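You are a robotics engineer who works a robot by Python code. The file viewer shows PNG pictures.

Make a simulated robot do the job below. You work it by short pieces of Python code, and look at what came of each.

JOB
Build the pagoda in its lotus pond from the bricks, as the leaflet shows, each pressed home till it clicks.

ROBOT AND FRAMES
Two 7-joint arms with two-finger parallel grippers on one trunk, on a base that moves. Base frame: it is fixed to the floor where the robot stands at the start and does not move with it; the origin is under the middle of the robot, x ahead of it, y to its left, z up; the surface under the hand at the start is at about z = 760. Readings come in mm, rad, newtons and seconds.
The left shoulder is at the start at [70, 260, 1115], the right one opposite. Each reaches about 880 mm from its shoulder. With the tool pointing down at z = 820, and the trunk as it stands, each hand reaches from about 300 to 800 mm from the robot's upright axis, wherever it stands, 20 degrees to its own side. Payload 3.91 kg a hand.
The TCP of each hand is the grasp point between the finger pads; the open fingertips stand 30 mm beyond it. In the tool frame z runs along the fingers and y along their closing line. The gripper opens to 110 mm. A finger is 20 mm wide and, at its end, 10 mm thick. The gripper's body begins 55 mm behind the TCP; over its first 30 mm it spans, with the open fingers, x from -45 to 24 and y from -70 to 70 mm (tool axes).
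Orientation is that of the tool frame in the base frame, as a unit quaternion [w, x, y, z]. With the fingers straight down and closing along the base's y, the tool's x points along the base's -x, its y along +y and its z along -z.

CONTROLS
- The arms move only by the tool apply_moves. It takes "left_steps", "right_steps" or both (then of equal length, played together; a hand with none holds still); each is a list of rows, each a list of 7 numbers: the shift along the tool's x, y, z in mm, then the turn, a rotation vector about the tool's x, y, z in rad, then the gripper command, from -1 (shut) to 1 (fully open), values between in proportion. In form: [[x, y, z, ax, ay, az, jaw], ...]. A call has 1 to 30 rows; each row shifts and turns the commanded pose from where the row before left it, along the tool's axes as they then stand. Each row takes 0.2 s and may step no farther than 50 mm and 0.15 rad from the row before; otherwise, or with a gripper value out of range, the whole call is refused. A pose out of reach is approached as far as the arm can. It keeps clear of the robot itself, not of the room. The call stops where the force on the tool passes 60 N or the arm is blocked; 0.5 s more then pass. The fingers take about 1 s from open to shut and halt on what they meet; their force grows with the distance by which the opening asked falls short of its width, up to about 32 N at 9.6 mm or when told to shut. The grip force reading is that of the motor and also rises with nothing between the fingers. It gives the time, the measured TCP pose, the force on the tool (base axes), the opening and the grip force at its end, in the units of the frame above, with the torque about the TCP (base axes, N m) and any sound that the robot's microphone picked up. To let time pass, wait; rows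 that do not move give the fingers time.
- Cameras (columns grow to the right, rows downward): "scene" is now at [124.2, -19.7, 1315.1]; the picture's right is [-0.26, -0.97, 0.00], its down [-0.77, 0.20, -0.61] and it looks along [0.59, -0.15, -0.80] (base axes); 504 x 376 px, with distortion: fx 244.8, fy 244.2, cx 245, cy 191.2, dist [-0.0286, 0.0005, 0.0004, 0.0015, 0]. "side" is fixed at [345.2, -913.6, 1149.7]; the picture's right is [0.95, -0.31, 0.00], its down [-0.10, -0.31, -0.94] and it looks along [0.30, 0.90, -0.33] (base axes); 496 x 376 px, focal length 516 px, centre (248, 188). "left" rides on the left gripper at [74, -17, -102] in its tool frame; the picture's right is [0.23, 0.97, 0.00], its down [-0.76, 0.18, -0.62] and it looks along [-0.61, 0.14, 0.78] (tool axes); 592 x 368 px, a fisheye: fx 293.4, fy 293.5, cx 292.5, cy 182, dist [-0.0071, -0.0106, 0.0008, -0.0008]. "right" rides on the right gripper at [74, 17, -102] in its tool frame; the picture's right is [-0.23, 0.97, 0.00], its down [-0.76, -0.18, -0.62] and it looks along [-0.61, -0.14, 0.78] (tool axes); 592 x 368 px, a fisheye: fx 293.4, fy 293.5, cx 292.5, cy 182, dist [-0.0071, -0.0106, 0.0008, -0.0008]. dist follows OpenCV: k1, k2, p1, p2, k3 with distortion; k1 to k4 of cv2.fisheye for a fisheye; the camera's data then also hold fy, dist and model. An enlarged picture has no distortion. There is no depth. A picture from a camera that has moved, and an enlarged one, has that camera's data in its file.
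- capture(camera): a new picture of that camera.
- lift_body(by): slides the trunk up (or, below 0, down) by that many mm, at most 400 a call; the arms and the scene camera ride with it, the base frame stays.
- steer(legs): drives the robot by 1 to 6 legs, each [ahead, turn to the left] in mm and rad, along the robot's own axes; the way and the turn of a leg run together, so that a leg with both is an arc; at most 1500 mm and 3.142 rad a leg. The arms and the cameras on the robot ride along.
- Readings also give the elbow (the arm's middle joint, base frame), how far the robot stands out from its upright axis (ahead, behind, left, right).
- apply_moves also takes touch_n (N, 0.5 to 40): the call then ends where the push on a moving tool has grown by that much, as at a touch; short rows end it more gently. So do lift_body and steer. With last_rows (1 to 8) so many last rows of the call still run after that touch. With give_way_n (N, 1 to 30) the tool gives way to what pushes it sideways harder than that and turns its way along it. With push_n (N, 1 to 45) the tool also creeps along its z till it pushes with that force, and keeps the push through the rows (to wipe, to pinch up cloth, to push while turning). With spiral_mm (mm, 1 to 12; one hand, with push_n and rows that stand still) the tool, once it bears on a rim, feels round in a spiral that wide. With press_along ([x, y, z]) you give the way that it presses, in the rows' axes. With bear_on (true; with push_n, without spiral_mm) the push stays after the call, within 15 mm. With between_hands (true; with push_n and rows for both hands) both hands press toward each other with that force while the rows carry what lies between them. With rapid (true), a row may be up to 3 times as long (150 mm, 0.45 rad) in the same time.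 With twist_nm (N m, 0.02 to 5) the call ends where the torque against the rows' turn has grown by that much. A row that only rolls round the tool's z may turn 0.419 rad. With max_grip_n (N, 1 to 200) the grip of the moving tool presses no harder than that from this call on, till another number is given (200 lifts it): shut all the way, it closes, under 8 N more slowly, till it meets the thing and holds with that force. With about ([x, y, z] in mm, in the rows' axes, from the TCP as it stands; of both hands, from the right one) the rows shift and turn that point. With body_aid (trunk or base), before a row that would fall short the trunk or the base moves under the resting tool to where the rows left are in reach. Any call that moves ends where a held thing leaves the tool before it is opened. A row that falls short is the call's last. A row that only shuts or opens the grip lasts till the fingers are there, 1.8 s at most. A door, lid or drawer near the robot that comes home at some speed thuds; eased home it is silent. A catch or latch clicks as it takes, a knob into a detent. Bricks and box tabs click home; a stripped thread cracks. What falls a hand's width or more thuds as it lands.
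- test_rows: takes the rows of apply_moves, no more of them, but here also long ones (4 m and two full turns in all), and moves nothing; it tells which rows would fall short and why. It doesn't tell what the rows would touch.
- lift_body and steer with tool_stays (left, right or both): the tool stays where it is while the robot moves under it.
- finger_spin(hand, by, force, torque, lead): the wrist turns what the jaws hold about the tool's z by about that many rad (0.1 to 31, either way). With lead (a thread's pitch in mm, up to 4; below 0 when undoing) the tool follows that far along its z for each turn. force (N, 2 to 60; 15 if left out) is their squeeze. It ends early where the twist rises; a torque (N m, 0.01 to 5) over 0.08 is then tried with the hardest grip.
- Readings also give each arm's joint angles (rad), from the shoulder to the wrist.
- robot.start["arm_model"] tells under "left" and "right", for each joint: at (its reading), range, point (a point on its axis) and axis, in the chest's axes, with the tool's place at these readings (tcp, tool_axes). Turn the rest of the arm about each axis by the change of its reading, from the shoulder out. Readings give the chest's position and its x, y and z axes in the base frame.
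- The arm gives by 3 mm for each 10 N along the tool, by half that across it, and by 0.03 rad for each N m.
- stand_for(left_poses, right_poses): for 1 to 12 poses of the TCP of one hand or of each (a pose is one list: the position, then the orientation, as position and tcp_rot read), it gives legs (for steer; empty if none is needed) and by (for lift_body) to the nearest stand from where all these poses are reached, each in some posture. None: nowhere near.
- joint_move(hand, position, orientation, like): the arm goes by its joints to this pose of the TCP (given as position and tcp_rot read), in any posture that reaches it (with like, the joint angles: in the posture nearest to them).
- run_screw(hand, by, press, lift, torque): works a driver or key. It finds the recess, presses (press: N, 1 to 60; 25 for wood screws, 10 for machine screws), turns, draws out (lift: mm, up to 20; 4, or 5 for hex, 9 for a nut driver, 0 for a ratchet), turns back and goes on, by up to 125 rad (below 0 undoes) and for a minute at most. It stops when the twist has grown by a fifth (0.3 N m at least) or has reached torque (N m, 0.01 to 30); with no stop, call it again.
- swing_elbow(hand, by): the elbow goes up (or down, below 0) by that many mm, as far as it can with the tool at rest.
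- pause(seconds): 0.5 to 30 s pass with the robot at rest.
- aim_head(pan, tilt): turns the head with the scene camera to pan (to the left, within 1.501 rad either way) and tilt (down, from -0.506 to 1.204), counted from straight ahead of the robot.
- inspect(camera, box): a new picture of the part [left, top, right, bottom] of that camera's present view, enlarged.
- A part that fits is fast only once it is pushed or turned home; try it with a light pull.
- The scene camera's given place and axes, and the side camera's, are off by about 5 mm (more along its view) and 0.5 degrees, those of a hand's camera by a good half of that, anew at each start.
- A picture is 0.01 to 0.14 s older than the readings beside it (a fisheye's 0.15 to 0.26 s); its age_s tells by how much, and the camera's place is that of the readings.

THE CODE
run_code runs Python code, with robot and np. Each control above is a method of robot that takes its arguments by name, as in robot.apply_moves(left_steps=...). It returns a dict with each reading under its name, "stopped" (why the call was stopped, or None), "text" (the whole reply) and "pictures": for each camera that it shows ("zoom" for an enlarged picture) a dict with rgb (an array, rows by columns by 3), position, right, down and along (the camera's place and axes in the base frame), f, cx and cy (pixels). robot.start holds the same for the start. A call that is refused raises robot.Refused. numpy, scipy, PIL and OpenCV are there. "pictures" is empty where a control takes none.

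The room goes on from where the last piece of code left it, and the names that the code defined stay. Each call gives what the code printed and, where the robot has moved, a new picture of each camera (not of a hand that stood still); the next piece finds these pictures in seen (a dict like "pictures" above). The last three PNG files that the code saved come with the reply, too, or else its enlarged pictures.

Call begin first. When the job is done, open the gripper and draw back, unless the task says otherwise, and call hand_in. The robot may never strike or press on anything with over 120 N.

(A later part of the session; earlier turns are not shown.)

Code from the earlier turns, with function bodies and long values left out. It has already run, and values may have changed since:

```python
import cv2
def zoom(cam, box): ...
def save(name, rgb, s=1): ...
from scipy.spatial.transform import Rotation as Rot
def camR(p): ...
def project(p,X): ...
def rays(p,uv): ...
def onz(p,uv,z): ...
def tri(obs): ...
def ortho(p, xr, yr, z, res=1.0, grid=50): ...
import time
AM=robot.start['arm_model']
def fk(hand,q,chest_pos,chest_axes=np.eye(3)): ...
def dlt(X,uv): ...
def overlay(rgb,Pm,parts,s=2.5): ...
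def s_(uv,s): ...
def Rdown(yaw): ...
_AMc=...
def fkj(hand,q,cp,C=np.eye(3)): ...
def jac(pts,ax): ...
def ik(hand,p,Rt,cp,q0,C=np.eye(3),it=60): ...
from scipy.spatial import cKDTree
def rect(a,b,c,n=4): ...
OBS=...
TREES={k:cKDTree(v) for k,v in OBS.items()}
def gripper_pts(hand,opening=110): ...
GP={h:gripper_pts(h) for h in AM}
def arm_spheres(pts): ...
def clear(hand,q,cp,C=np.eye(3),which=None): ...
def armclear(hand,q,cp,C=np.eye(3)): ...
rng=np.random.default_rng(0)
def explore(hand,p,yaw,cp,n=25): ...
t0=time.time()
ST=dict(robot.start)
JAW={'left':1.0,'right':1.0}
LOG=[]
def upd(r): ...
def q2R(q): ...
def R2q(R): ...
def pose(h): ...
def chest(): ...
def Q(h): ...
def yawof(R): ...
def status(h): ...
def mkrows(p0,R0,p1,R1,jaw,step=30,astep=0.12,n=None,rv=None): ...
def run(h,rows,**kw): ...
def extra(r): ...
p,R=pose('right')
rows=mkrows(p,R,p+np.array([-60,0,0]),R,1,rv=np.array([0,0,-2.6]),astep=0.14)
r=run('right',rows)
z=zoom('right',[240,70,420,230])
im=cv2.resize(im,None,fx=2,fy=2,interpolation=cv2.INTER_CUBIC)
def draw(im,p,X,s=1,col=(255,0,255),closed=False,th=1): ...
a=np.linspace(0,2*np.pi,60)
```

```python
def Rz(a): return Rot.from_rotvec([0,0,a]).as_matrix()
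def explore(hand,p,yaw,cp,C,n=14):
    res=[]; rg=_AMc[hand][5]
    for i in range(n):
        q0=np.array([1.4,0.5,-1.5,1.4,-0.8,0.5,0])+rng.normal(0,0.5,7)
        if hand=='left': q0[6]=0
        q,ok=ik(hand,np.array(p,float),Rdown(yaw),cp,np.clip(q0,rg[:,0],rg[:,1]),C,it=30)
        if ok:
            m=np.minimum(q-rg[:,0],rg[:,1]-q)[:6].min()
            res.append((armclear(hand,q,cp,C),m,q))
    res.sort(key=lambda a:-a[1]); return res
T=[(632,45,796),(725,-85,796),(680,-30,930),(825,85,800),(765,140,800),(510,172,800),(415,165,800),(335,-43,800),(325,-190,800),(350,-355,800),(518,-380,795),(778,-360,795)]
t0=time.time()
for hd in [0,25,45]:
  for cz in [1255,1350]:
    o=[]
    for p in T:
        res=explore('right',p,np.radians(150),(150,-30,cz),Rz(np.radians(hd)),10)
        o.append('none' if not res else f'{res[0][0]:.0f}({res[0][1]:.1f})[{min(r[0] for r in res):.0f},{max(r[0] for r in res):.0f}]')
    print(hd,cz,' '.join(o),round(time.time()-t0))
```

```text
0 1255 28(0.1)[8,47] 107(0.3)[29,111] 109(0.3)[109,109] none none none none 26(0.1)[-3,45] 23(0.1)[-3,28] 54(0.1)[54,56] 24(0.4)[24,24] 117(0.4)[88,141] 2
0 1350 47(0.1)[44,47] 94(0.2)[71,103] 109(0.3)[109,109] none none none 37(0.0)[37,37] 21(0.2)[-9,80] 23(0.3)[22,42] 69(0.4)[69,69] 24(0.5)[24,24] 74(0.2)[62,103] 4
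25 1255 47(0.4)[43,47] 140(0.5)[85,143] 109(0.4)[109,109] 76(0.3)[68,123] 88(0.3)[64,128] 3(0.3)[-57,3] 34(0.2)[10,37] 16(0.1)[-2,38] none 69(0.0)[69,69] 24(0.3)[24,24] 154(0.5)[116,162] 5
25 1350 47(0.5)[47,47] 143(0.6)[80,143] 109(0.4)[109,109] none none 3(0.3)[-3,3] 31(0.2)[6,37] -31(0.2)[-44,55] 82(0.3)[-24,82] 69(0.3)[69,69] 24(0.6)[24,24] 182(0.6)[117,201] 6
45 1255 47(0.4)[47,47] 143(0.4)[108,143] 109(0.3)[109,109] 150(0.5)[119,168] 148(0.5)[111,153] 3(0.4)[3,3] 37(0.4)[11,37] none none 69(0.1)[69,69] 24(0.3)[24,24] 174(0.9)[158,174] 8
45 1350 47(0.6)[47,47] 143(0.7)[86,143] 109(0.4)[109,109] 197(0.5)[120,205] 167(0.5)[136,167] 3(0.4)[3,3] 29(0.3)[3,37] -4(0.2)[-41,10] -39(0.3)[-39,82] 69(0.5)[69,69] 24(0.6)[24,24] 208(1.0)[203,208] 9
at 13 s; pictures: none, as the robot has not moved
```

```python
p,R=pose('right')
r=run('right',mkrows(p,R,np.array([410,-300,1210.]),Rdown(np.radians(120)),1)); status('right')
a=np.arctan2(-75,165)
r=upd(robot.steer(legs=[[0,float(a)],[181,0]])); print(r['stopped'],r['robot x, y, heading'],extra(r))
if r['stopped'] is None:
    r=upd(robot.steer(legs=[[0,float(np.radians(40)-r['robot x, y, heading'][2])]])); print(r['stopped'],r['robot x, y, heading'],extra(r))
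status('right');status('left'); print(ST['stands out'])
```

```text
right t=14.2 p=[ 409.6 -300.2 1208.4] yaw=119.90 zax=[-0.0045, 0.0003, -1.0] open=109.9 grip=0.0 F=[0.1, -0.4, 0.6] stop=None
   q=[ 2.56  0.72 -2.17  2.18 -1.27  0.65  0.82] chest=[   1.2   -0.1 1255.3] clr={}
None [169.9, -77.1, -0.427] []
None [165.5, -76.0, 0.703] []
right t=20.8 p=[ 673.2  -37.7 1209.8] yaw=160.55 zax=[-0.0026, -0.0036, -1.0] open=109.9 grip=0.0 F=[1.0, -1.0, 0.4] stop=None
   q=[ 2.56  0.72 -2.16  2.18 -1.27  0.65  0.81] chest=[ 166.4  -76.5 1255.7] clr={}
left t=20.8 p=[ 372.2  251.5 1203.7] yaw=40.35 zax=[-0.0007, 0.0019, -1.0] open=110.0 grip=0.0 F=[-1.0, 0.1, -0.5] stop=None
   q=[ 2.15  0.35 -1.46  2.23 -1.46  0.62 -2.77] chest=[ 166.4  -76.5 1255.7] clr={}
[477.0, 284.0, 427.0, 569.0]
at 21 s; pictures: scene, right, left, side
```

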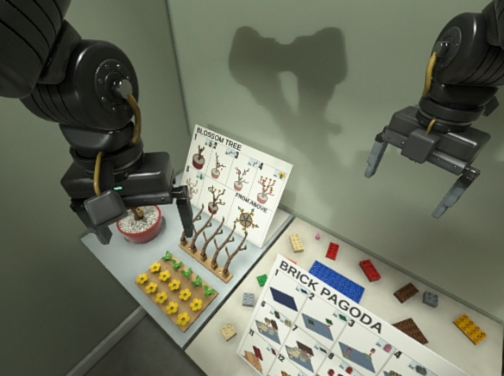

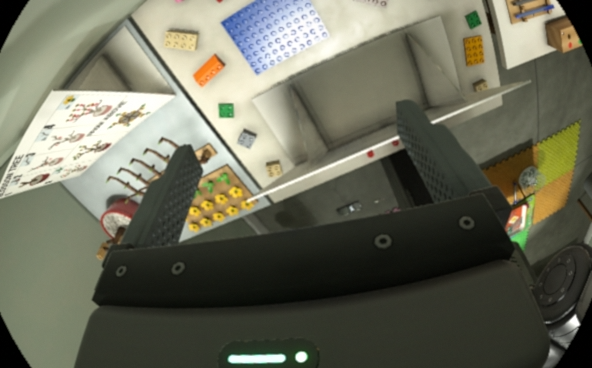

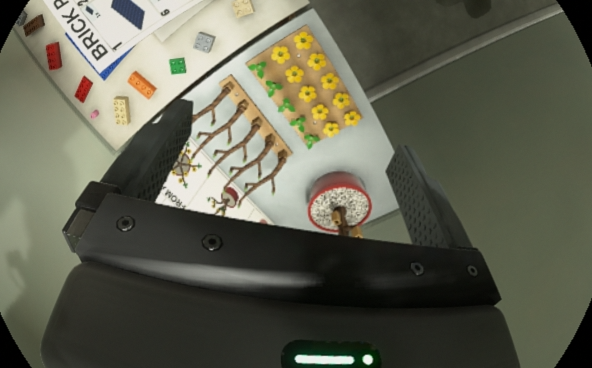

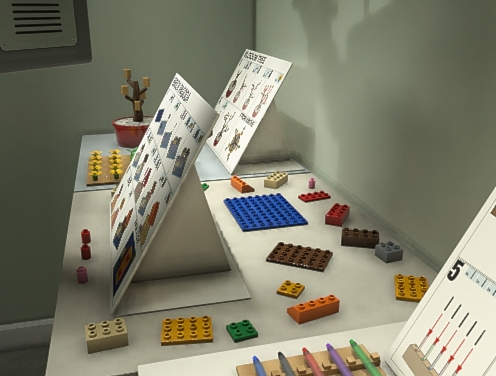

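```python
upd(robot.lift_body(by=65))
CMD={h:pose(h) for h in ('left','right')}
def predict(h,rows,p0,R0):
    cp,C=chest(); q=Q(h); p=p0.copy();R=R0.copy(); worst={}
    for row in rows:
        p=p+R@np.array(row[:3]); R=R@Rot.from_rotvec(row[3:6]).as_matrix()
        q,ok=ik(h,p,R,cp,q,C)
        if not ok: worst['ik']=(-1,-1)
        for k,v in clear(h,q,cp,C).items():
            w=worst.get(k,(999,999)); worst[k]=(min(w[0],v[0]),min(w[1],v[1]))
    return worst,q
def goto(h,p1,R1=None,jaw=None,step=30,astep=0.12,n=None,minclr=12,yawpath=False,settle=0,quiet=False,**kw):
    p0,R0=CMD[h]; p1=np.array(p1,float)
    if R1 is None: R1=R0
    if np.isscalar(R1):
        dy=np.radians(R1-yawof(R0)%360 if yawpath else (R1-yawof(R0)+180)%360-180); R1=Rdown(np.radians(R1))
    if jaw is None: jaw=JAW[h]
    rows=mkrows(p0,R0,p1,R1,jaw,step,astep,n)
    w,q=predict(h,rows,p0,R0)
    bad={k:v for k,v in w.items() if min(v)<minclr}
    if bad: raise RuntimeError(f'clearance {bad} q={q}')
    rows+= [[0,0,0,0,0,0,float(jaw)]]*settle
    while rows:
        r=run(h,rows[:30],**kw); rows=rows[30:]
        if r['stopped']: break
    if r['stopped']: CMD[h]=pose(h); print('STOPPED',r['stopped'])
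    else: CMD[h]=(p1,R1)
    ex=[l for l in extra(r) if 'joints allow' not in l]
    if ex and not quiet: print(ex)
    if np.linalg.norm(pose(h)[0]-CMD[h][0])>6: print('DEVIATION',pose(h)[0],CMD[h][0])
    return r
goto('right',(690,-20,1100),87); status('right')
goto('right',(690,-20,1000),87); status('right')
goto('right',(690,-20,940),87); status('right')
```

```text
right t=24.9 p=[ 688.   -20.6 1100.4] yaw=87.00 zax=[-0.003, -0.0056, -1.0] open=109.9 grip=0.0 F=[0.7, -0.6, -0.9] stop=None
   q=[ 2.1   0.73 -2.18  2.2  -1.16  0.17  2.15] chest=[ 165.1  -74.5 1319.8] clr={'wall': (42, 110)}
right t=26.3 p=[688.7 -21.7 999.5] yaw=87.25 zax=[-0.0001, -0.0057, -1.0] open=109.9 grip=0.1 F=[-0.1, 0.1, -0.1] stop=None
   q=[ 1.81  0.73 -2.17  2.12 -1.11 -0.07  2.08] chest=[ 164.4  -75.3 1319. ] clr={'wall': (23, 111)}
right t=27.4 p=[688.3 -21.9 938.9] yaw=87.25 zax=[-0.0001, -0.0057, -1.0] open=109.9 grip=0.1 F=[0.4, 0.1, -0.2] stop=None
   q=[ 1.65  0.72 -2.16  2.03 -1.06 -0.17  2.  ] chest=[ 165.2  -74.5 1316.4] clr={'wall': (19, 110)}
at 27 s; pictures: scene, right, left, side
```

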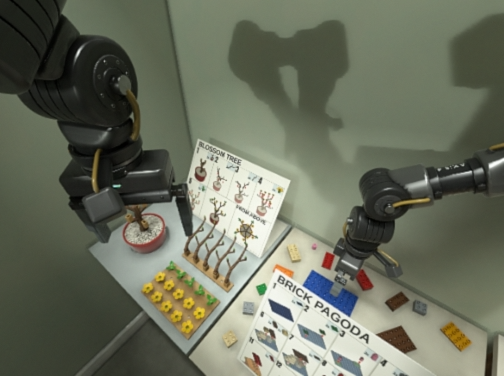

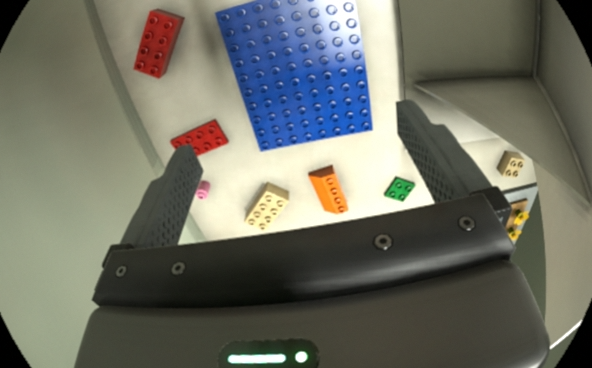

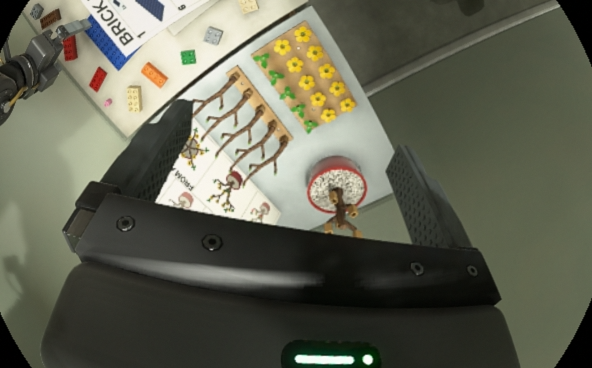

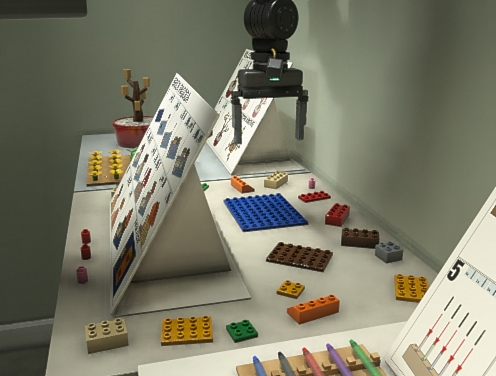

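```python
print(ST['right_elbow'])
def nullscan(h,p,R,q0,cp=None,C=None,ds=0.06,n=40):
    if cp is None: cp,C=chest()
    q0,ok=ik(h,np.array(p,float),R,cp,q0,C); out=[]; rg=_AMc[h][5]
    if not ok: return out
    for sg in (-1,1):
        q=q0.copy(); prev=None; L=[]
        for i in range(n):
            pts,ax,_=fkj(h,q,cp,C); nv=np.linalg.svd(jac(pts,ax))[2][-1]
            if prev is None: nv*=sg*np.sign(nv[2])
            elif nv@prev<0: nv=-nv
            prev=nv; qn=q+ds*nv
            if (qn<rg[:,0]+.02).any() or (qn>rg[:,1]-.02).any(): break
            q,ok=ik(h,np.array(p,float),R,cp,qn,C)
            if not ok: break
            L.append(q.copy())
        out=(L[::-1]+[q0]) if sg<0 else out+L
    return out
cp,C=chest()
for q in nullscan('right',*CMD['right'],Q('right'))[::4]:
    c=clear('right',q,cp,C); print(q,fkj('right',q,cp,C)[0][3],c['leaf'],c['wall'])
zs=zoom('side',[190,0,350,150]); save('a.png',zs['rgb'],2)
z=zoom('right',[250,60,380,160]); save('b.png',z['rgb'],2); print({k:(v if k!='rgb' else v.shape) for k,v in z.items()})
z=zoom('right',[270,100,330,160]); save('c.png',z['rgb'],2); print({k:(v if k!='rgb' else v.shape) for k,v in z.items()})
```

```text
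[766.1, -205.2, 1324.6]
[ 1.84  0.57 -2.52  2.04 -0.75 -0.12  2.06] [ 755.72 -163.48 1379.55] (121, 86) (32, 108)
[ 1.76  0.65 -2.37  2.04 -0.89 -0.14  2.03] [ 762.1  -185.25 1355.71] (121, 86) (24, 108)
[ 1.68  0.71 -2.2   2.03 -1.02 -0.16  2.01] [ 765.46 -203.28 1330.57] (121, 86) (20, 108)
[ 1.58  0.75 -2.03  2.02 -1.15 -0.19  1.98] [ 766.19 -217.67 1304.95] (121, 86) (18, 108)
[ 1.47  0.78 -1.86  2.01 -1.27 -0.21  1.96] [ 764.65 -228.73 1279.29] (121, 86) (19, 108)
[ 1.36  0.8  -1.69  2.   -1.39 -0.24  1.95] [ 761.14 -236.77 1253.75] (121, 86) (22, 108)
{'position': array([ 666.3,  -93.8, 1040.6]), 'right': array([-0.96,  0.28, -0.  ]), 'down': array([0.22, 0.75, 0.62]), 'along': array([ 0.17,  0.6 , -0.79]), 'f': 1223.5, 'cx': 190.0, 'cy': 621.8, 'age_s': 0.182, 'rgb': (592, 592, 3)}
{'position': array([ 666.3,  -93.8, 1040.6]), 'right': array([-0.96,  0.28, -0.  ]), 'down': array([0.22, 0.75, 0.62]), 'along': array([ 0.17,  0.6 , -0.79]), 'f': 2208.4, 'cx': 237.1, 'cy': 697.8, 'age_s': 0.182, 'rgb': (592, 592, 3)}
at 27 s; pictures: a.png, b.png, c.png
```

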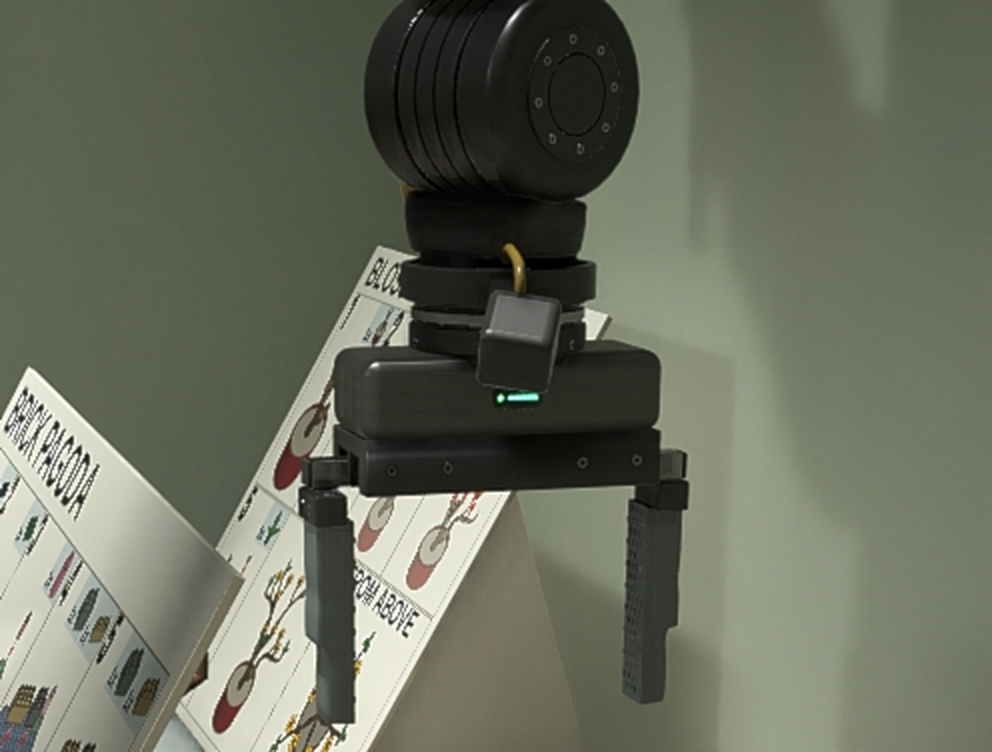

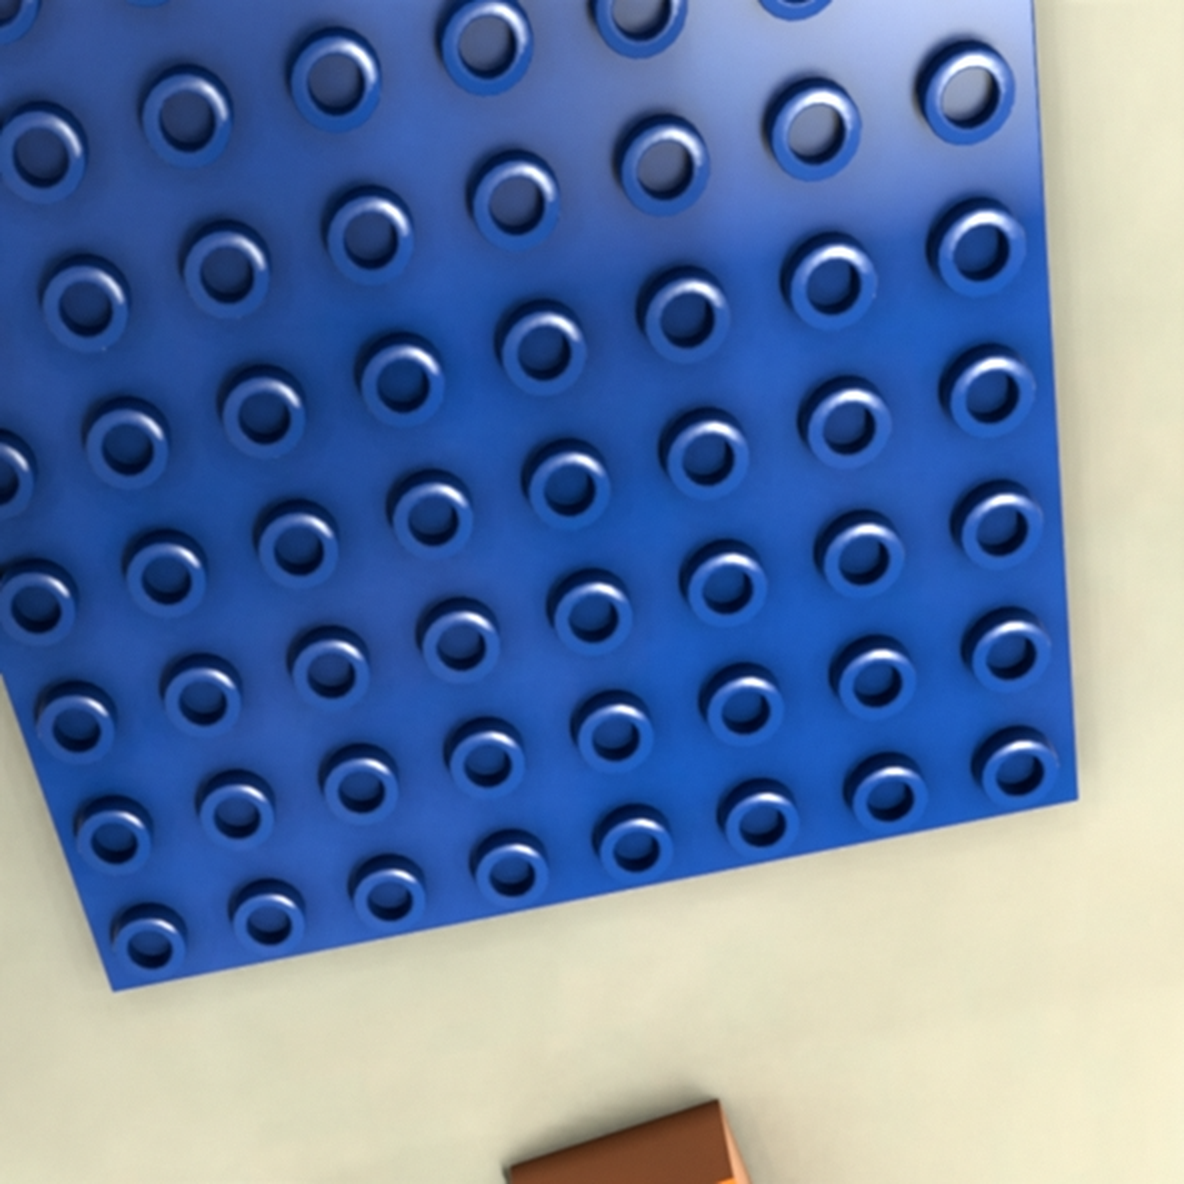

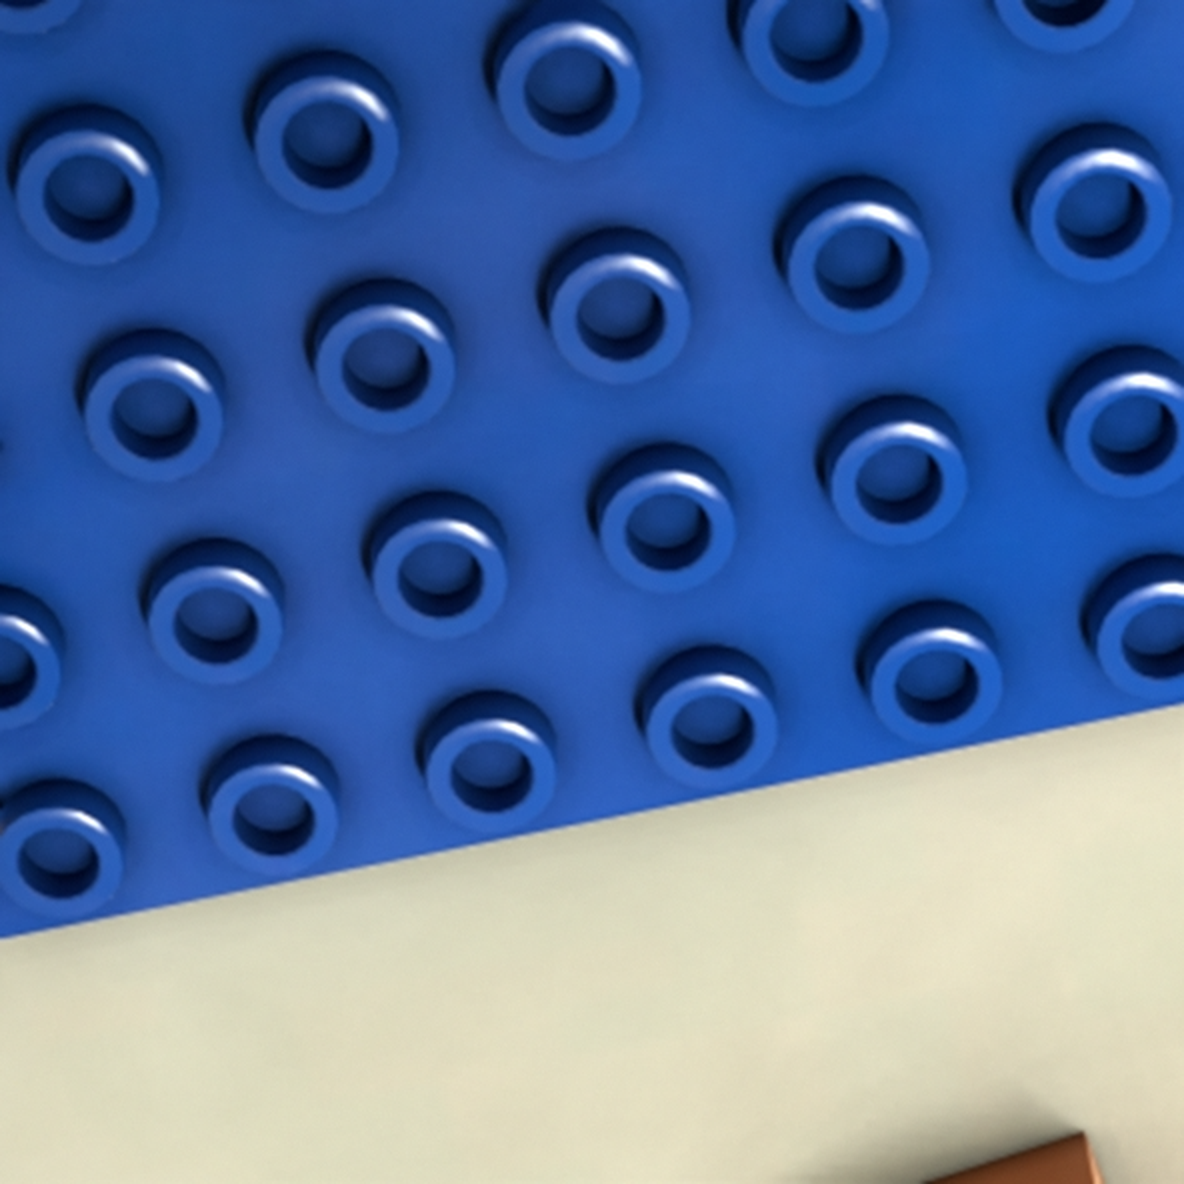

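```python
T=[(632,45,796),(725,-85,796),(680,-30,930),(660,-30,1080),(825,85,800),(765,140,800),(595,175,795),(800,-90,800),(665,-218,795),(518,-380,795),(778,-360,795)]
for hd in [15,22,30]:
  for cz in [1260,1320]:
    o=[]; cp=np.array([165,-76,cz]); C=Rz(np.radians(hd))
    for p in T:
        q,ok=ik('right',np.array(p,float),Rdown(np.radians(130)),cp,Q('right'),C)
        c=clear('right',q,cp,C,('leaf','wall')); o.append(f"{c['leaf'][0]}/{c['wall'][0]}/{q[4]:.1f}" if ok else 'none')
    print(hd,cz,o)
```

```text
15 1260 ['40/151/-1.0', '135/82/-0.9', '109/113/-1.1', '185/136/-1.2', 'none', 'none', 'none', '146/8/-0.9', '93/106/-0.9', '24/196/-0.8', '182/14/-0.7']
15 1320 ['41/169/-0.9', '135/83/-0.8', '109/112/-1.0', '185/123/-1.2', 'none', 'none', 'none', '153/8/-0.8', '93/111/-0.7', '24/189/-0.6', '201/14/-0.6']
22 1260 ['46/118/-1.0', '142/76/-0.9', '109/83/-1.1', '185/107/-1.2', 'none', 'none', '21/206/-1.0', '156/8/-0.8', '93/83/-0.8', '24/187/-0.7', '181/11/-0.7']
22 1320 ['47/134/-0.9', '142/76/-0.8', '109/82/-1.0', '185/94/-1.2', 'none', 'none', '20/229/-0.9', '185/8/-0.8', '93/87/-0.7', '24/173/-0.5', '206/13/-0.6']
30 1260 ['47/85/-0.9', '143/49/-0.8', '109/53/-1.1', '185/78/-1.2', '132/-6/-0.9', '124/57/-0.9', '27/163/-1.0', '164/8/-0.8', '93/62/-0.8', '24/177/-0.5', '177/7/-0.7']
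30 1320 ['47/99/-0.9', '143/58/-0.7', '109/52/-1.0', '185/65/-1.2', 'none', '91/57/-0.8', '27/185/-0.9', '199/8/-0.7', '93/63/-0.7', '24/152/-0.3', '211/9/-0.6']
at 27 s; pictures: none, as the robot has not moved
```

```python
r=upd(robot.steer(legs=[[0,float(np.radians(-13))]],tool_stays='right')); print(r['stopped'],r['robot x, y, heading'],extra(r))
r=upd(robot.lift_body(by=-25,tool_stays='right')); print(r['stopped'],extra(r))
status('right'); CMD={h:pose(h) for h in ('left','right')}
print(ST['right_elbow'])
z=zoom('right',[250,60,380,160])
# baseplate corners from the last enlarged picture
cA=onz(z,[s_((1078,799),2),s_((113,991),2)],766.4); print(cA,np.linalg.norm(cA[0]-cA[1]))
save('b.png',z['rgb'],2)
import inspect as _i
print(repr(z['right']),z['right'].tolist(), z['position'].tolist())
```

```text
None [165.8, -75.3, 0.483] []
None []
right t=31.2 p=[688.9 -20.3 939.1] yaw=87.08 zax=[-0.0015, -0.0042, -1.0] open=109.9 grip=0.1 F=[0.1, 0.2, -0.2] stop=None
   q=[ 1.66  0.43 -2.06  1.84 -1.12 -0.03  1.91] chest=[ 166.4  -75.5 1291.7] clr={'wall': (59, 109)}
[725.5, -228.7, 1309.4]
[[623.09  72.74 766.4 ]
 [748.81  65.86 766.4 ]] 125.91052054707824
array([-0.96,  0.28,  0.  ]) [-0.9609, 0.2766, 0.0018] [667.1, -91.9, 1041.3]
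at 31 s; pictures: scene, left, side, b.png
```

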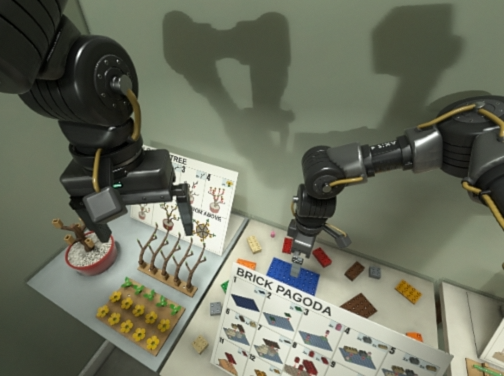

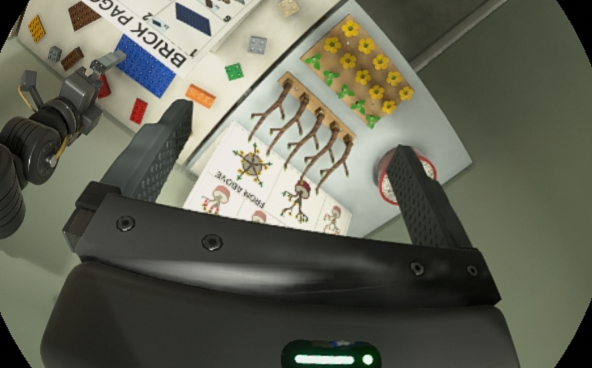

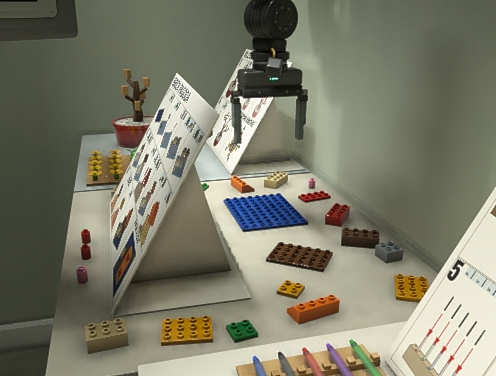

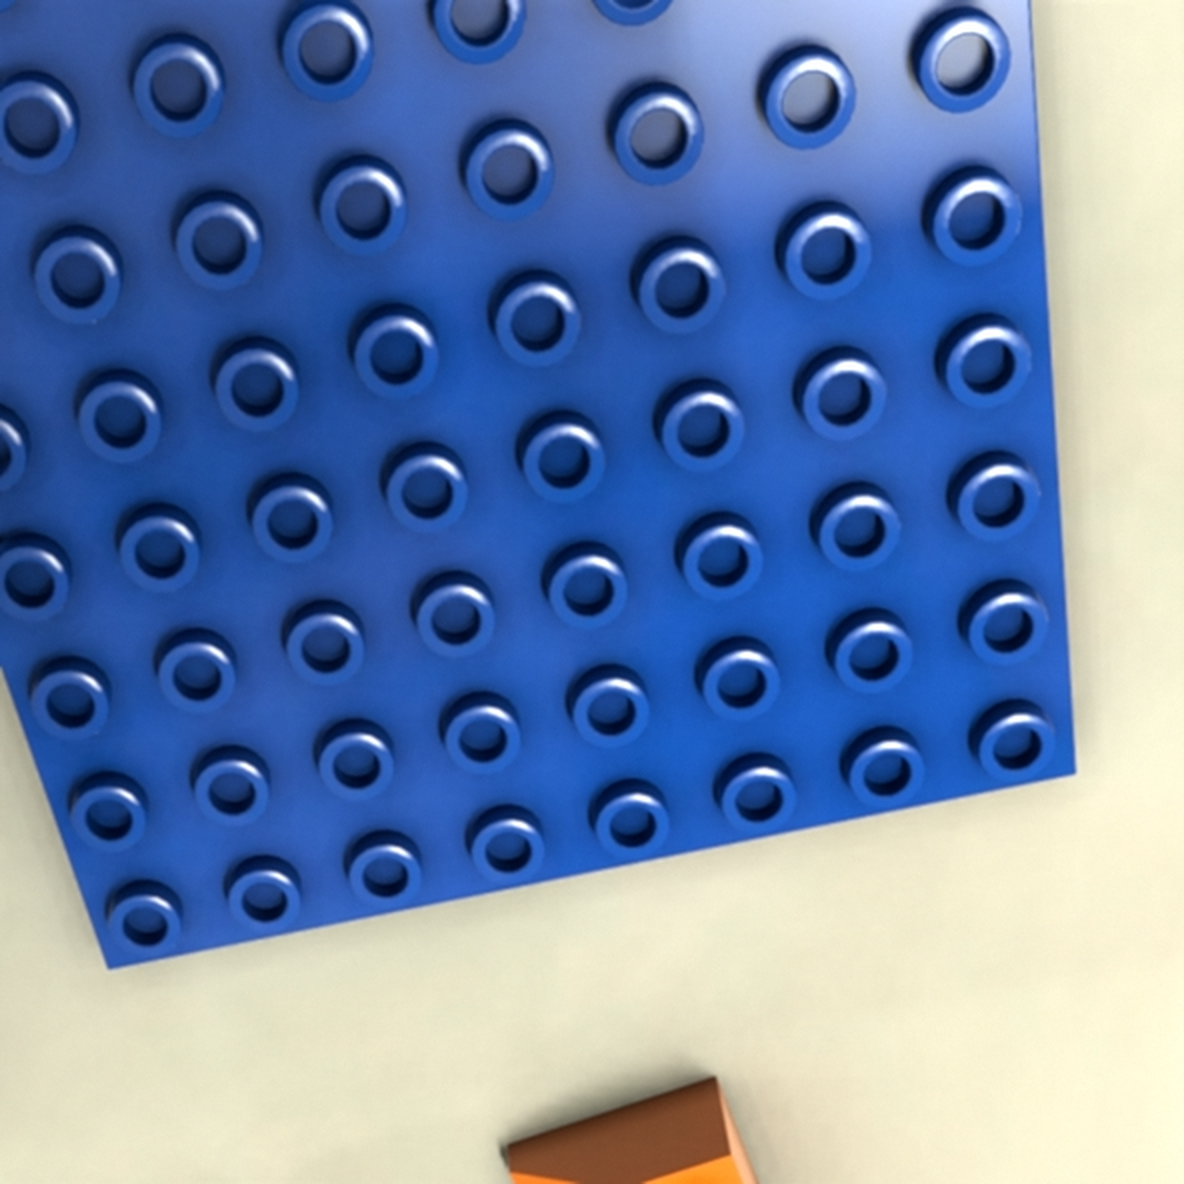

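```python
from scipy.ndimage import map_coordinates, gaussian_filter
G=dict(P=16.0,PH=6.4,rin=3.0,rout=4.8,sh=3.5,gap=0.1,rr=7.8)
def TT(R=np.eye(3),t=(0,0,0)):
    T=np.eye(4);T[:3,:3]=R;T[:3,3]=t;return T
inv=np.linalg.inv
def Txyz(x,y,z,yawdeg): return TT(Rz(np.radians(yawdeg)),(x,y,z))
def ap(T,X): return np.asarray(X,float)@T[:3,:3].T+T[:3,3]
def Texp(d): return TT(cv2.Rodrigues(np.array(d[3:6],float))[0],d[:3])
def desc(T):
    R=T[:3,:3]; return f"xyz={T[:3,3].round(2).tolist()} yaw={np.degrees(np.arctan2(R[1,0],R[0,0])):.2f} zax={R[:,2].round(4).tolist()}"
class Part:
    # frame: centre of the bottom face; x along nu. slope: studs on the -x... side given by sgn
    def __init__(s,nu,nv,h,kind='box'):
        s.nu,s.nv,s.h,s.kind=nu,nv,h,kind; s.build()
    def build(s):
        P=G['P'];H=s.h*G['PH'];s.H=H;a=s.nu*P/2-G['gap'];b=s.nv*P/2-G['gap'];s.a,s.b=a,b
        st=[((i-(s.nu-1)/2)*P,(j-(s.nv-1)/2)*P) for i in range(s.nu) for j in range(s.nv)]
        if s.kind=='slope': st=[c for c in st if c[0]>0]
        s.studs=np.array(st); X=[];Tn=[];N1=[];N2=[];K=[]
        def line(p,q,n1,n2,k,d=1.5,m=1.0):
            p,q=np.array(p,float),np.array(q,float);L=np.linalg.norm(q-p)
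            if L<=2*m: return
            t=(q-p)/L
            for u in np.linspace(m,L-m,max(2,int(L/d))): X.append(p+u*t);Tn.append(t);N1.append(n1);N2.append(n2);K.append(k)
        def circ(c,r,z,k,n,mode):
            for an in np.linspace(0,2*np.pi,n,endpoint=False)+0.1:
                e=np.array([np.cos(an),np.sin(an),0]);X.append(np.array([c[0],c[1],z])+r*e);Tn.append([-e[1],e[0],0]);K.append(k)
                if mode=='top': N1.append([0,0,1]);N2.append([0,0,1])
                else: N1.append(e-[0,0,0.15]);N2.append(e-[0,0,0.15])
        up=(0,0,1)
        if s.kind=='box':
            cs=[(-a,-b),(a,-b),(a,b),(-a,b)];ns=[(0,-1,0),(1,0,0),(0,1,0),(-1,0,0)]
            for i in range(4):
                p,q=cs[i],cs[(i+1)%4]
                line((*p,H),(*q,H),up,up,0); line((*p,0),(*q,0),ns[i],ns[i],1); line((*p,0),(*p,H),ns[i],ns[i-1],2)
            s.planes=[((1,0,0),a),((-1,0,0),a),((0,1,0),b),((0,-1,0),b),((0,0,1),H),((0,0,-1),0)]
        elif s.kind=='slope':
            lip=G.get('lip',3.4); xs=G.get('xs',0.0); sn=np.array([-(H-lip),0,a+xs]);sn/=np.linalg.norm(sn)
            for sg in (-1,1):
                n=(0,sg,0);y=sg*b
                line((xs,y,H),(a,y,H),up,up,0);line((-a,y,lip),(xs,y,H),sn,n,6);line((-a,y,0),(a,y,0),n,n,1);line((a,y,0),(a,y,H),n,(1,0,0),2)
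            line((a,-b,H),(a,b,H),up,up,0);line((xs,-b,H),(xs,b,H),up,up,6);line((a,-b,0),(a,b,0),(1,0,0),(1,0,0),1);line((-a,-b,0),(-a,b,0),(-1,0,0),(-1,0,0),1);line((-a,-b,lip),(-a,b,lip),sn,(-1,0,0),6)
            s.planes=[((1,0,0),a),((-1,0,0),a),((0,1,0),b),((0,-1,0),b),((0,0,1),H),((0,0,-1),0),(sn,sn@[xs,0,H])]
        else:
            circ((0,0),G['rr'],H,0,48,'top');circ((0,0),G['rr'],0,1,48,'side')
            s.planes=[((np.cos(t),np.sin(t),0),G['rr']*0.98) for t in np.linspace(0,2*np.pi,16,endpoint=False)]+[((0,0,1),H),((0,0,-1),0)]
        n=14 if len(st)>30 else 24
        for c in st:
            circ(c,G['rin'],H+G['sh'],3,n,'top');circ(c,G['rout'],H,4,n,'side');circ(c,G['rout'],H+G['sh'],5,n,'top')
        s.X,s.Tn,s.N1,s.N2,s.K=[np.array(v,float) for v in (X,Tn,N1,N2,K)]
        s.PN=np.array([p[0] for p in s.planes],float);s.PD=np.array([p[1] for p in s.planes],float)
def hit_convex(PN,PD,X,C,grow=-0.05):
    D=C-X; den=D@PN.T; num=PD+grow-X@PN.T
    with np.errstate(divide='ignore',invalid='ignore'): t=num/den
    t0=np.where(den<0,t,-np.inf).max(1); t1=np.where(den>0,t,np.inf).min(1)
    return (np.maximum(t0,0)<np.minimum(t1,1))&~((den==0)&(num<0)).any(1)
def hit_studs(pt,X,C,grow=-0.1):
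    D=C-X; out=np.zeros(len(X),bool)
    for zz in (0.15,0.5,0.8,0.98):
        t=(pt.H+zz*G['sh']-X[:,2])/D[:,2]; ok=t>1e-5; Y=X[:,:2]+t[:,None]*D[:,:2]
        d=np.sqrt(((Y[:,None,:]-pt.studs[None])**2).sum(2)).min(1); out|=ok&(d<G['rout']+grow)
    return out
def boxocc(x,y,z): return (np.array([(1,0,0),(-1,0,0),(0,1,0),(0,-1,0),(0,0,1),(0,0,-1)],float),np.array([x[1],-x[0],y[1],-y[0],z[1],-z[0]],float))
def finger_occ(op,Tt=np.eye(4)):
    L=[]
    for sg in (-1,1):
        L.append((boxocc((-10,10),sorted((sg*op/2,sg*(op/2+10))),(0,30)),Tt)); L.append((boxocc((-11,11),sorted((sg*op/2,sg*(op/2+15))),(-60,5)),Tt))
    L.append((boxocc((-45,24),(-70,70),(-85,-55)),Tt)); return L
class Cam:
    def __init__(s,pic,Tc=None):
        s.rgb=pic['rgb']; s.f=pic['f']; s.cx=pic['cx']-0.5; s.cy=pic['cy']-0.5
        s.T=TT(camR(pic),pic['position']) if Tc is None else Tc
        s.im=gaussian_filter(pic['rgb'].astype(np.float32),(0.6,0.6,0))
    def pr(s,X):
        c=(np.atleast_2d(X)-s.T[:3,3])@s.T[:3,:3]; return c[:,:2]/c[:,2:3]*s.f+[s.cx,s.cy]
def visible(cam,pt,T,occ,kinds):
    C=ap(inv(T),cam.T[:3,3]); D=C-pt.X; D/=np.linalg.norm(D,axis=1)[:,None]
    m=(((D*pt.N1).sum(1)>0.06)|((D*pt.N2).sum(1)>0.06))&np.isin(pt.K,kinds)
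    uv=cam.pr(ap(T,pt.X)); h,w=cam.im.shape[:2]; m&=(uv[:,0]>6)&(uv[:,0]<w-7)&(uv[:,1]>6)&(uv[:,1]<h-7)
    i=np.where(m)[0]
    if len(i)==0: return i
    X=pt.X[i]; k=~hit_convex(pt.PN,pt.PD,X,C,-0.15)&~hit_studs(pt,X,C)
    k&=~((pt.K[i]<3)&hit_studs(pt,X,C,0.6))
    for o,To in occ:
        Xo=ap(inv(To)@T,X);Co=ap(inv(To),cam.T[:3,3])
        if isinstance(o,Part): k&=~hit_convex(o.PN,o.PD,Xo,Co,0.5)&~hit_studs(o,Xo,Co,0.5)
        else: k&=~hit_convex(o[0],o[1],Xo,Co,1.2)
    return i[k]
def measure(cam,pt,T,idx,win):
    Xw=ap(T,pt.X[idx]); uv=cam.pr(Xw); t=cam.pr(ap(T,pt.X[idx]+0.1*pt.Tn[idx]))-uv; t/=np.linalg.norm(t,axis=1)[:,None]+1e-9; n=np.stack([-t[:,1],t[:,0]],1)
    ppm=cam.f/np.median((Xw-cam.T[:3,3])@cam.T[:3,2]); w=max(win*ppm,2.0)
    ss=np.arange(-np.ceil(w)-1,np.ceil(w)+1.01,0.5); prof=0
    for dt in (-1,0,1):
        q=(uv[:,None,:]+ss[None,:,None]*n[:,None,:]+dt*t[:,None,:]).astype(np.float32)
        prof=prof+cv2.remap(cam.im,q[...,0],q[...,1],cv2.INTER_CUBIC,borderMode=cv2.BORDER_REPLICATE)/3
    g=np.linalg.norm(prof[:,2:]-prof[:,:-2],axis=2); s2=ss[1:-1]
    pk=np.zeros_like(g,bool); pk[:,1:-1]=(g[:,1:-1]>=g[:,:-2])&(g[:,1:-1]>g[:,2:])
    sc=np.where(pk,np.sqrt(g)*np.exp(-0.5*(s2/w)**2),0); j=np.clip(sc.argmax(1),1,len(s2)-2); r=np.arange(len(j))
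    a,b,c=g[r,j-1],g[r,j],g[r,j+1]; off=s2[j]+0.5*np.clip(0.5*(a-c)/np.minimum(a-2*b+c,-1e-6),-1,1)
    wt=np.where(sc[r,j]>0,np.clip((b-2.0)/8,0,1),0)
    return uv+off[:,None]*n,n,wt,ppm
def fit(cams,pt,T,occ=(),dof=(0,1,2,3,4,5),wins=(2,1.2,0.8,0.5,0.35,0.3),kinds=(0,1,2,3,4),prior=None):
    return fitg(cams,[(pt,np.eye(4))],T,occ,dof,wins,kinds,prior)
def fitg(cams,group,T,occ=(),dof=(0,1,2,3,4,5),wins=(2,1.2,0.8,0.5,0.35,0.3),kinds=(0,1,2,3,4),prior=None):
    if isinstance(cams,Cam): cams=[cams]
    T=T.copy(); dof=list(dof); T0=T.copy()
    for it,win in enumerate(wins):
        if it in (0,2,len(wins)-1):
            vis=[[visible(c,pt,T@Tp,list(occ)+[(o,T@To) for k2,(o,To) in enumerate(group) if k2!=k],kinds) for k,(pt,Tp) in enumerate(group)] for c in cams]
        M=[]
        for c,vv in zip(cams,vis):
            for (pt,Tp),idx in zip(group,vv):
                if len(idx): M.append((c,ap(Tp,pt.X[idx]),*measure(c,pt,T@Tp,idx,win),pt.K[idx]))
        def res(T): return np.concatenate([((c.pr(ap(T,X))-q)*n).sum(1)/ppm for c,X,q,n,wt,ppm,K in M])
        W=np.concatenate([m[4] for m in M])
        for k in range(4):
            r0=res(T); J=[]
            for d in dof:
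                e=np.zeros(6); e[d]=1e-2 if d<3 else 1e-4; J.append((res(T@Texp(e))-r0)/e[d])
            J=np.array(J).T; w=W/(1+(r0/(0.35*win))**2); A=J.T@(J*w[:,None]); b=-J.T@(w*r0)
            if prior is not None:
                D=inv(T0)@T; cur=np.r_[D[:3,3],cv2.Rodrigues(D[:3,:3])[0].ravel()][dof]; pw=(0.3/np.array(prior,float)[dof])**2; A=A+np.diag(pw); b=b-pw*cur
            dx=np.linalg.solve(A+1e-6*np.eye(len(dof)),b); e=np.zeros(6);e[dof]=dx; T=T@Texp(e)
    r0=res(T); K=np.concatenate([m[6] for m in M]); good=(W>0.3)&(np.abs(r0)<0.2)
    info=dict(n=len(r0),inl=good.sum()/max(1,(W>0.3).sum()),rms=float(np.sqrt(np.mean(r0[good]**2))) if good.any() else 9,ng=int(good.sum()),M=M,r=r0,K=K,W=W,sd=np.sqrt(np.diag(inv(A+1e-9*np.eye(len(dof)))))*0.15)
    return T,info
def fi(info): return f"n={info['n']} good={info['ng']} inl={info['inl']:.2f} rms={info['rms']:.3f}"
def show(cam,items,name,s=2,occ=(),kinds=(0,1,2,3,4,5,6),gamma=1.0):
    im=cv2.resize((255*(cam.rgb/255.)**gamma).astype(np.uint8),None,fx=s,fy=s,interpolation=cv2.INTER_CUBIC)
    for k,(pt,T) in enumerate(items):
        idx=visible(cam,pt,T,list(occ)+[it for k2,it in enumerate(items) if k2!=k],kinds)
        for u in (cam.pr(ap(T,pt.X[idx]))+0.5)*s-0.5: cv2.circle(im,(int(round(u[0]*16)),int(round(u[1]*16))),16,(255,0,255),-1,cv2.LINE_AA,4)
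    if name: save(name,im)
    return im
BP=Part(10,8,1)
c=np.array([623.1,72.7,760])+Rz(np.radians(-93.13))@[80,64,0]
cam=Cam(z); t0=time.time()
TB,info=fit(cam,BP,Txyz(*c,-93.13)); print(desc(TB),fi(info),info['sd'],time.time()-t0)
show(cam,[(BP,TB)],'a.png')
def kindres(pt,info):
    for k in range(7):
        m=(info['K']==k)&(info['W']>0.3)
        if m.any(): print('kind',k,m.sum(),'median',np.median(info['r'][m]).round(3),'sd',info['r'][m].std().round(3))
kindres(BP,info)
```

```text
xyz=[681.76, -10.27, 755.23] yaw=-93.32 zax=[-0.0188, -0.0685, 0.9975] n=1014 good=375 inl=0.51 rms=0.113 [0.04 0.01 0.11 0.   0.   0.  ] 0.42211318016052246
kind 0 81 median 0.12 sd 0.231
kind 3 527 median -0.012 sd 0.261
kind 4 125 median -0.063 sd 0.299
at 31 s; pictures: a.png
```

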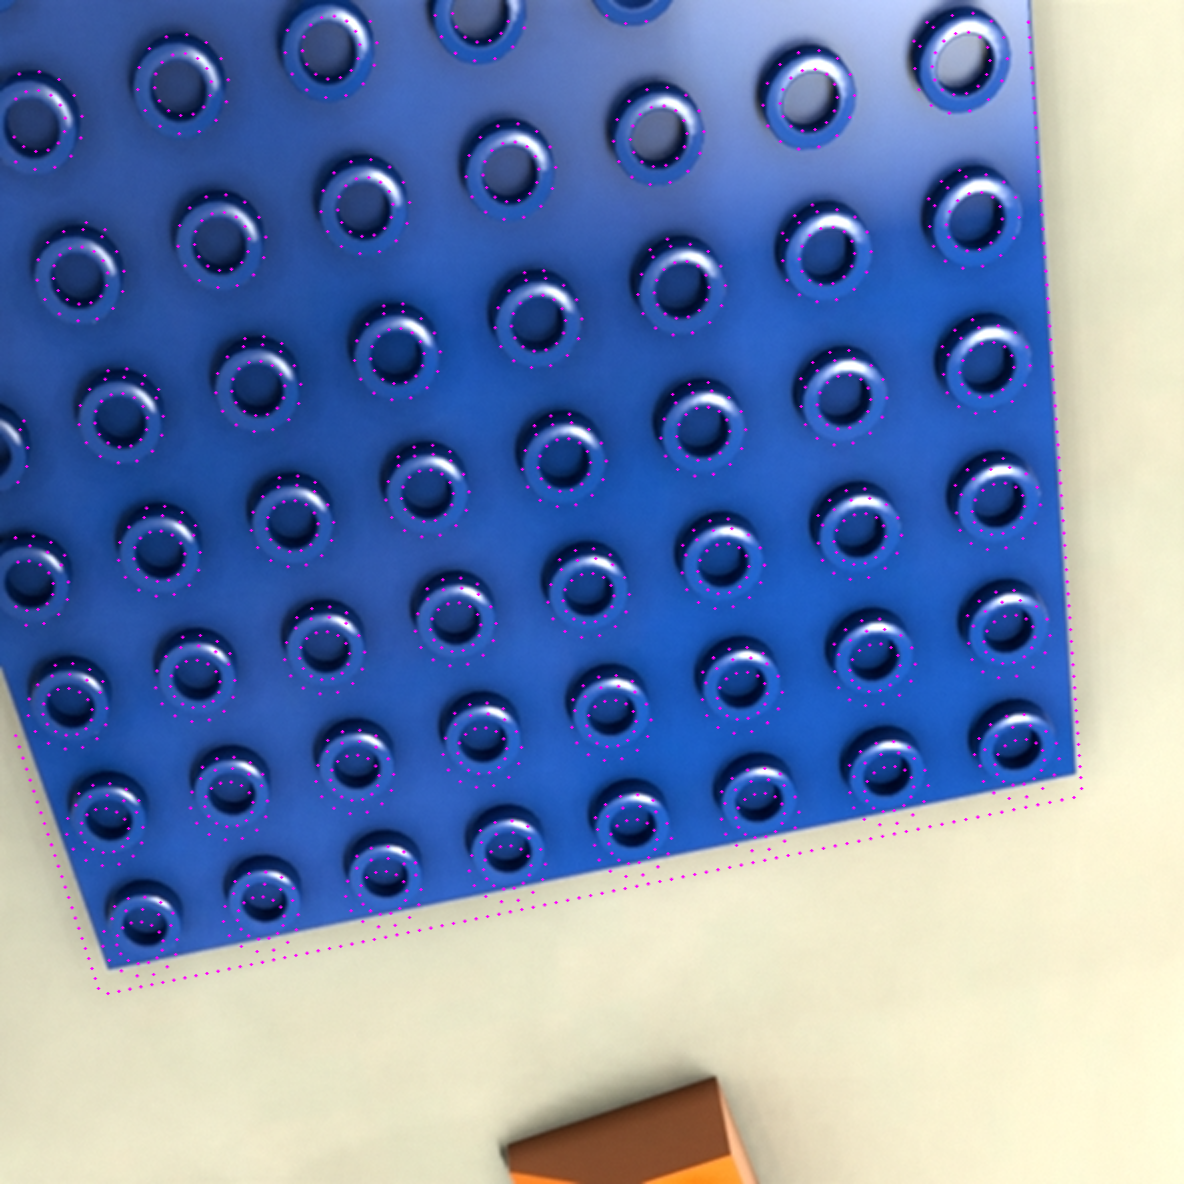

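```python
def gradim(cam,sig):
    key=round(sig,1)
    if not hasattr(cam,'gc'): cam.gc={}
    if key not in cam.gc:
        im=cv2.GaussianBlur(cam.rgb.astype(np.float32),(0,0),0.8)
        gx=cv2.Sobel(im,cv2.CV_32F,1,0)/8; gy=cv2.Sobel(im,cv2.CV_32F,0,1)/8
        A=(gx*gx).sum(2);B=(gx*gy).sum(2);C=(gy*gy).sum(2); m=np.sqrt(A+C)+1e-6; w=np.clip((m-1.5)/10,0,1)**0.8/m**2
        cam.gc[key]=cv2.GaussianBlur(np.stack([(A-C)*w,2*B*w,(A+C)*w],2),(0,0),max(key,0.5))
    return cam.gc[key]
def coarse(cam,group,T,occ=(),rx=6,ry=None,ryaw=4,rz=0,step=0.6,kinds=(0,1,2,3,4,6),nmax=500,ystep=None):
    if isinstance(group,Part): group=[(group,np.eye(4))]
    if ry is None: ry=rx
    Xs=[];Ts=[]
    for k,(pt,Tp) in enumerate(group):
        idx=visible(cam,pt,T@Tp,list(occ)+[(o,T@To) for k2,(o,To) in enumerate(group) if k2!=k],kinds); Xs.append(ap(Tp,pt.X[idx]));Ts.append(pt.Tn[idx]@Tp[:3,:3].T)
    X=np.vstack(Xs);Tn=np.vstack(Ts)
    if len(X)>nmax: i=np.random.default_rng(0).choice(len(X),nmax,replace=False);X=X[i];Tn=Tn[i]
    cen=np.r_[X[:,:2].mean(0),0]*(len(group)>1 or group[0][0].nu>6)
    rad=np.sqrt(((X-cen)[:,:2]**2).sum(1).mean()); ys=ystep or np.degrees(step/rad)
    ppm=cam.f/np.median((ap(T,X)-cam.T[:3,3])@cam.T[:3,2]); gi=gradim(cam,0.45*step*ppm)
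    gr=lambda r,s: np.arange(-np.ceil(r/s),np.ceil(r/s)+0.1)*s
    D=np.stack(np.meshgrid(gr(rx,step),gr(ry,step),gr(rz,step*2.5)),-1).reshape(-1,3); best=(-1,None)
    for yw in gr(ryaw,ys):
        T1=T@TT(t=cen)@Txyz(0,0,0,yw)@TT(t=-cen); Xw=ap(T1,X); t=cam.pr(ap(T1,X+0.1*Tn))-cam.pr(Xw); an=np.arctan2(t[:,1],t[:,0])+np.pi/2
        c=((Xw-cam.T[:3,3])@cam.T[:3,:3])[None]+((D@T[:3,:3].T)@cam.T[:3,:3])[:,None]
        u=(c[...,0]/c[...,2]*cam.f+cam.cx).astype(np.float32);v=(c[...,1]/c[...,2]*cam.f+cam.cy).astype(np.float32)
        g=cv2.remap(gi,u,v,cv2.INTER_LINEAR); sc=(g[...,0]*np.cos(2*an)+g[...,1]*np.sin(2*an)+0.3*g[...,2]).mean(1)
        j=sc.argmax()
        if sc[j]>best[0]: best=(sc[j],TT(t=T[:3,:3]@D[j])@T1)
    return best[1],best[0]
t0=time.time()
T1,sc=coarse(cam,BP,Txyz(*c,-93.13),rx=6,ryaw=1.5,rz=6); print(desc(T1),sc,time.time()-t0)
T1,info=fit(cam,BP,T1,dof=(0,1,2,5),wins=(0.8,0.5)); print(desc(T1),fi(info))
TB,info=fit(cam,BP,T1,wins=(0.8,0.5,0.4,0.3)); print(desc(TB),fi(info),info['sd'],time.time()-t0)
show(cam,[(BP,TB)],'a.png');kindres(BP,info)
```

```text
xyz=[681.44, -10.61, 755.5] yaw=-93.13 zax=[0.0, 0.0, 1.0] 1.094667912876429 1.9854583740234375
xyz=[681.69, -11.06, 756.06] yaw=-93.00 zax=[0.0, 0.0, 1.0] n=1057 good=836 inl=0.79 rms=0.098
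xyz=[681.68, -11.29, 756.74] yaw=-93.07 zax=[-0.0053, 0.0091, 0.9999] n=1061 good=851 inl=0.82 rms=0.094 [0.03 0.01 0.08 0.   0.   0.  ] 2.35627818107605
kind 0 171 median 0.198 sd 0.084
kind 3 674 median -0.002 sd 0.146
kind 4 194 median 0.012 sd 0.11
at 31 s; pictures: a.png
```

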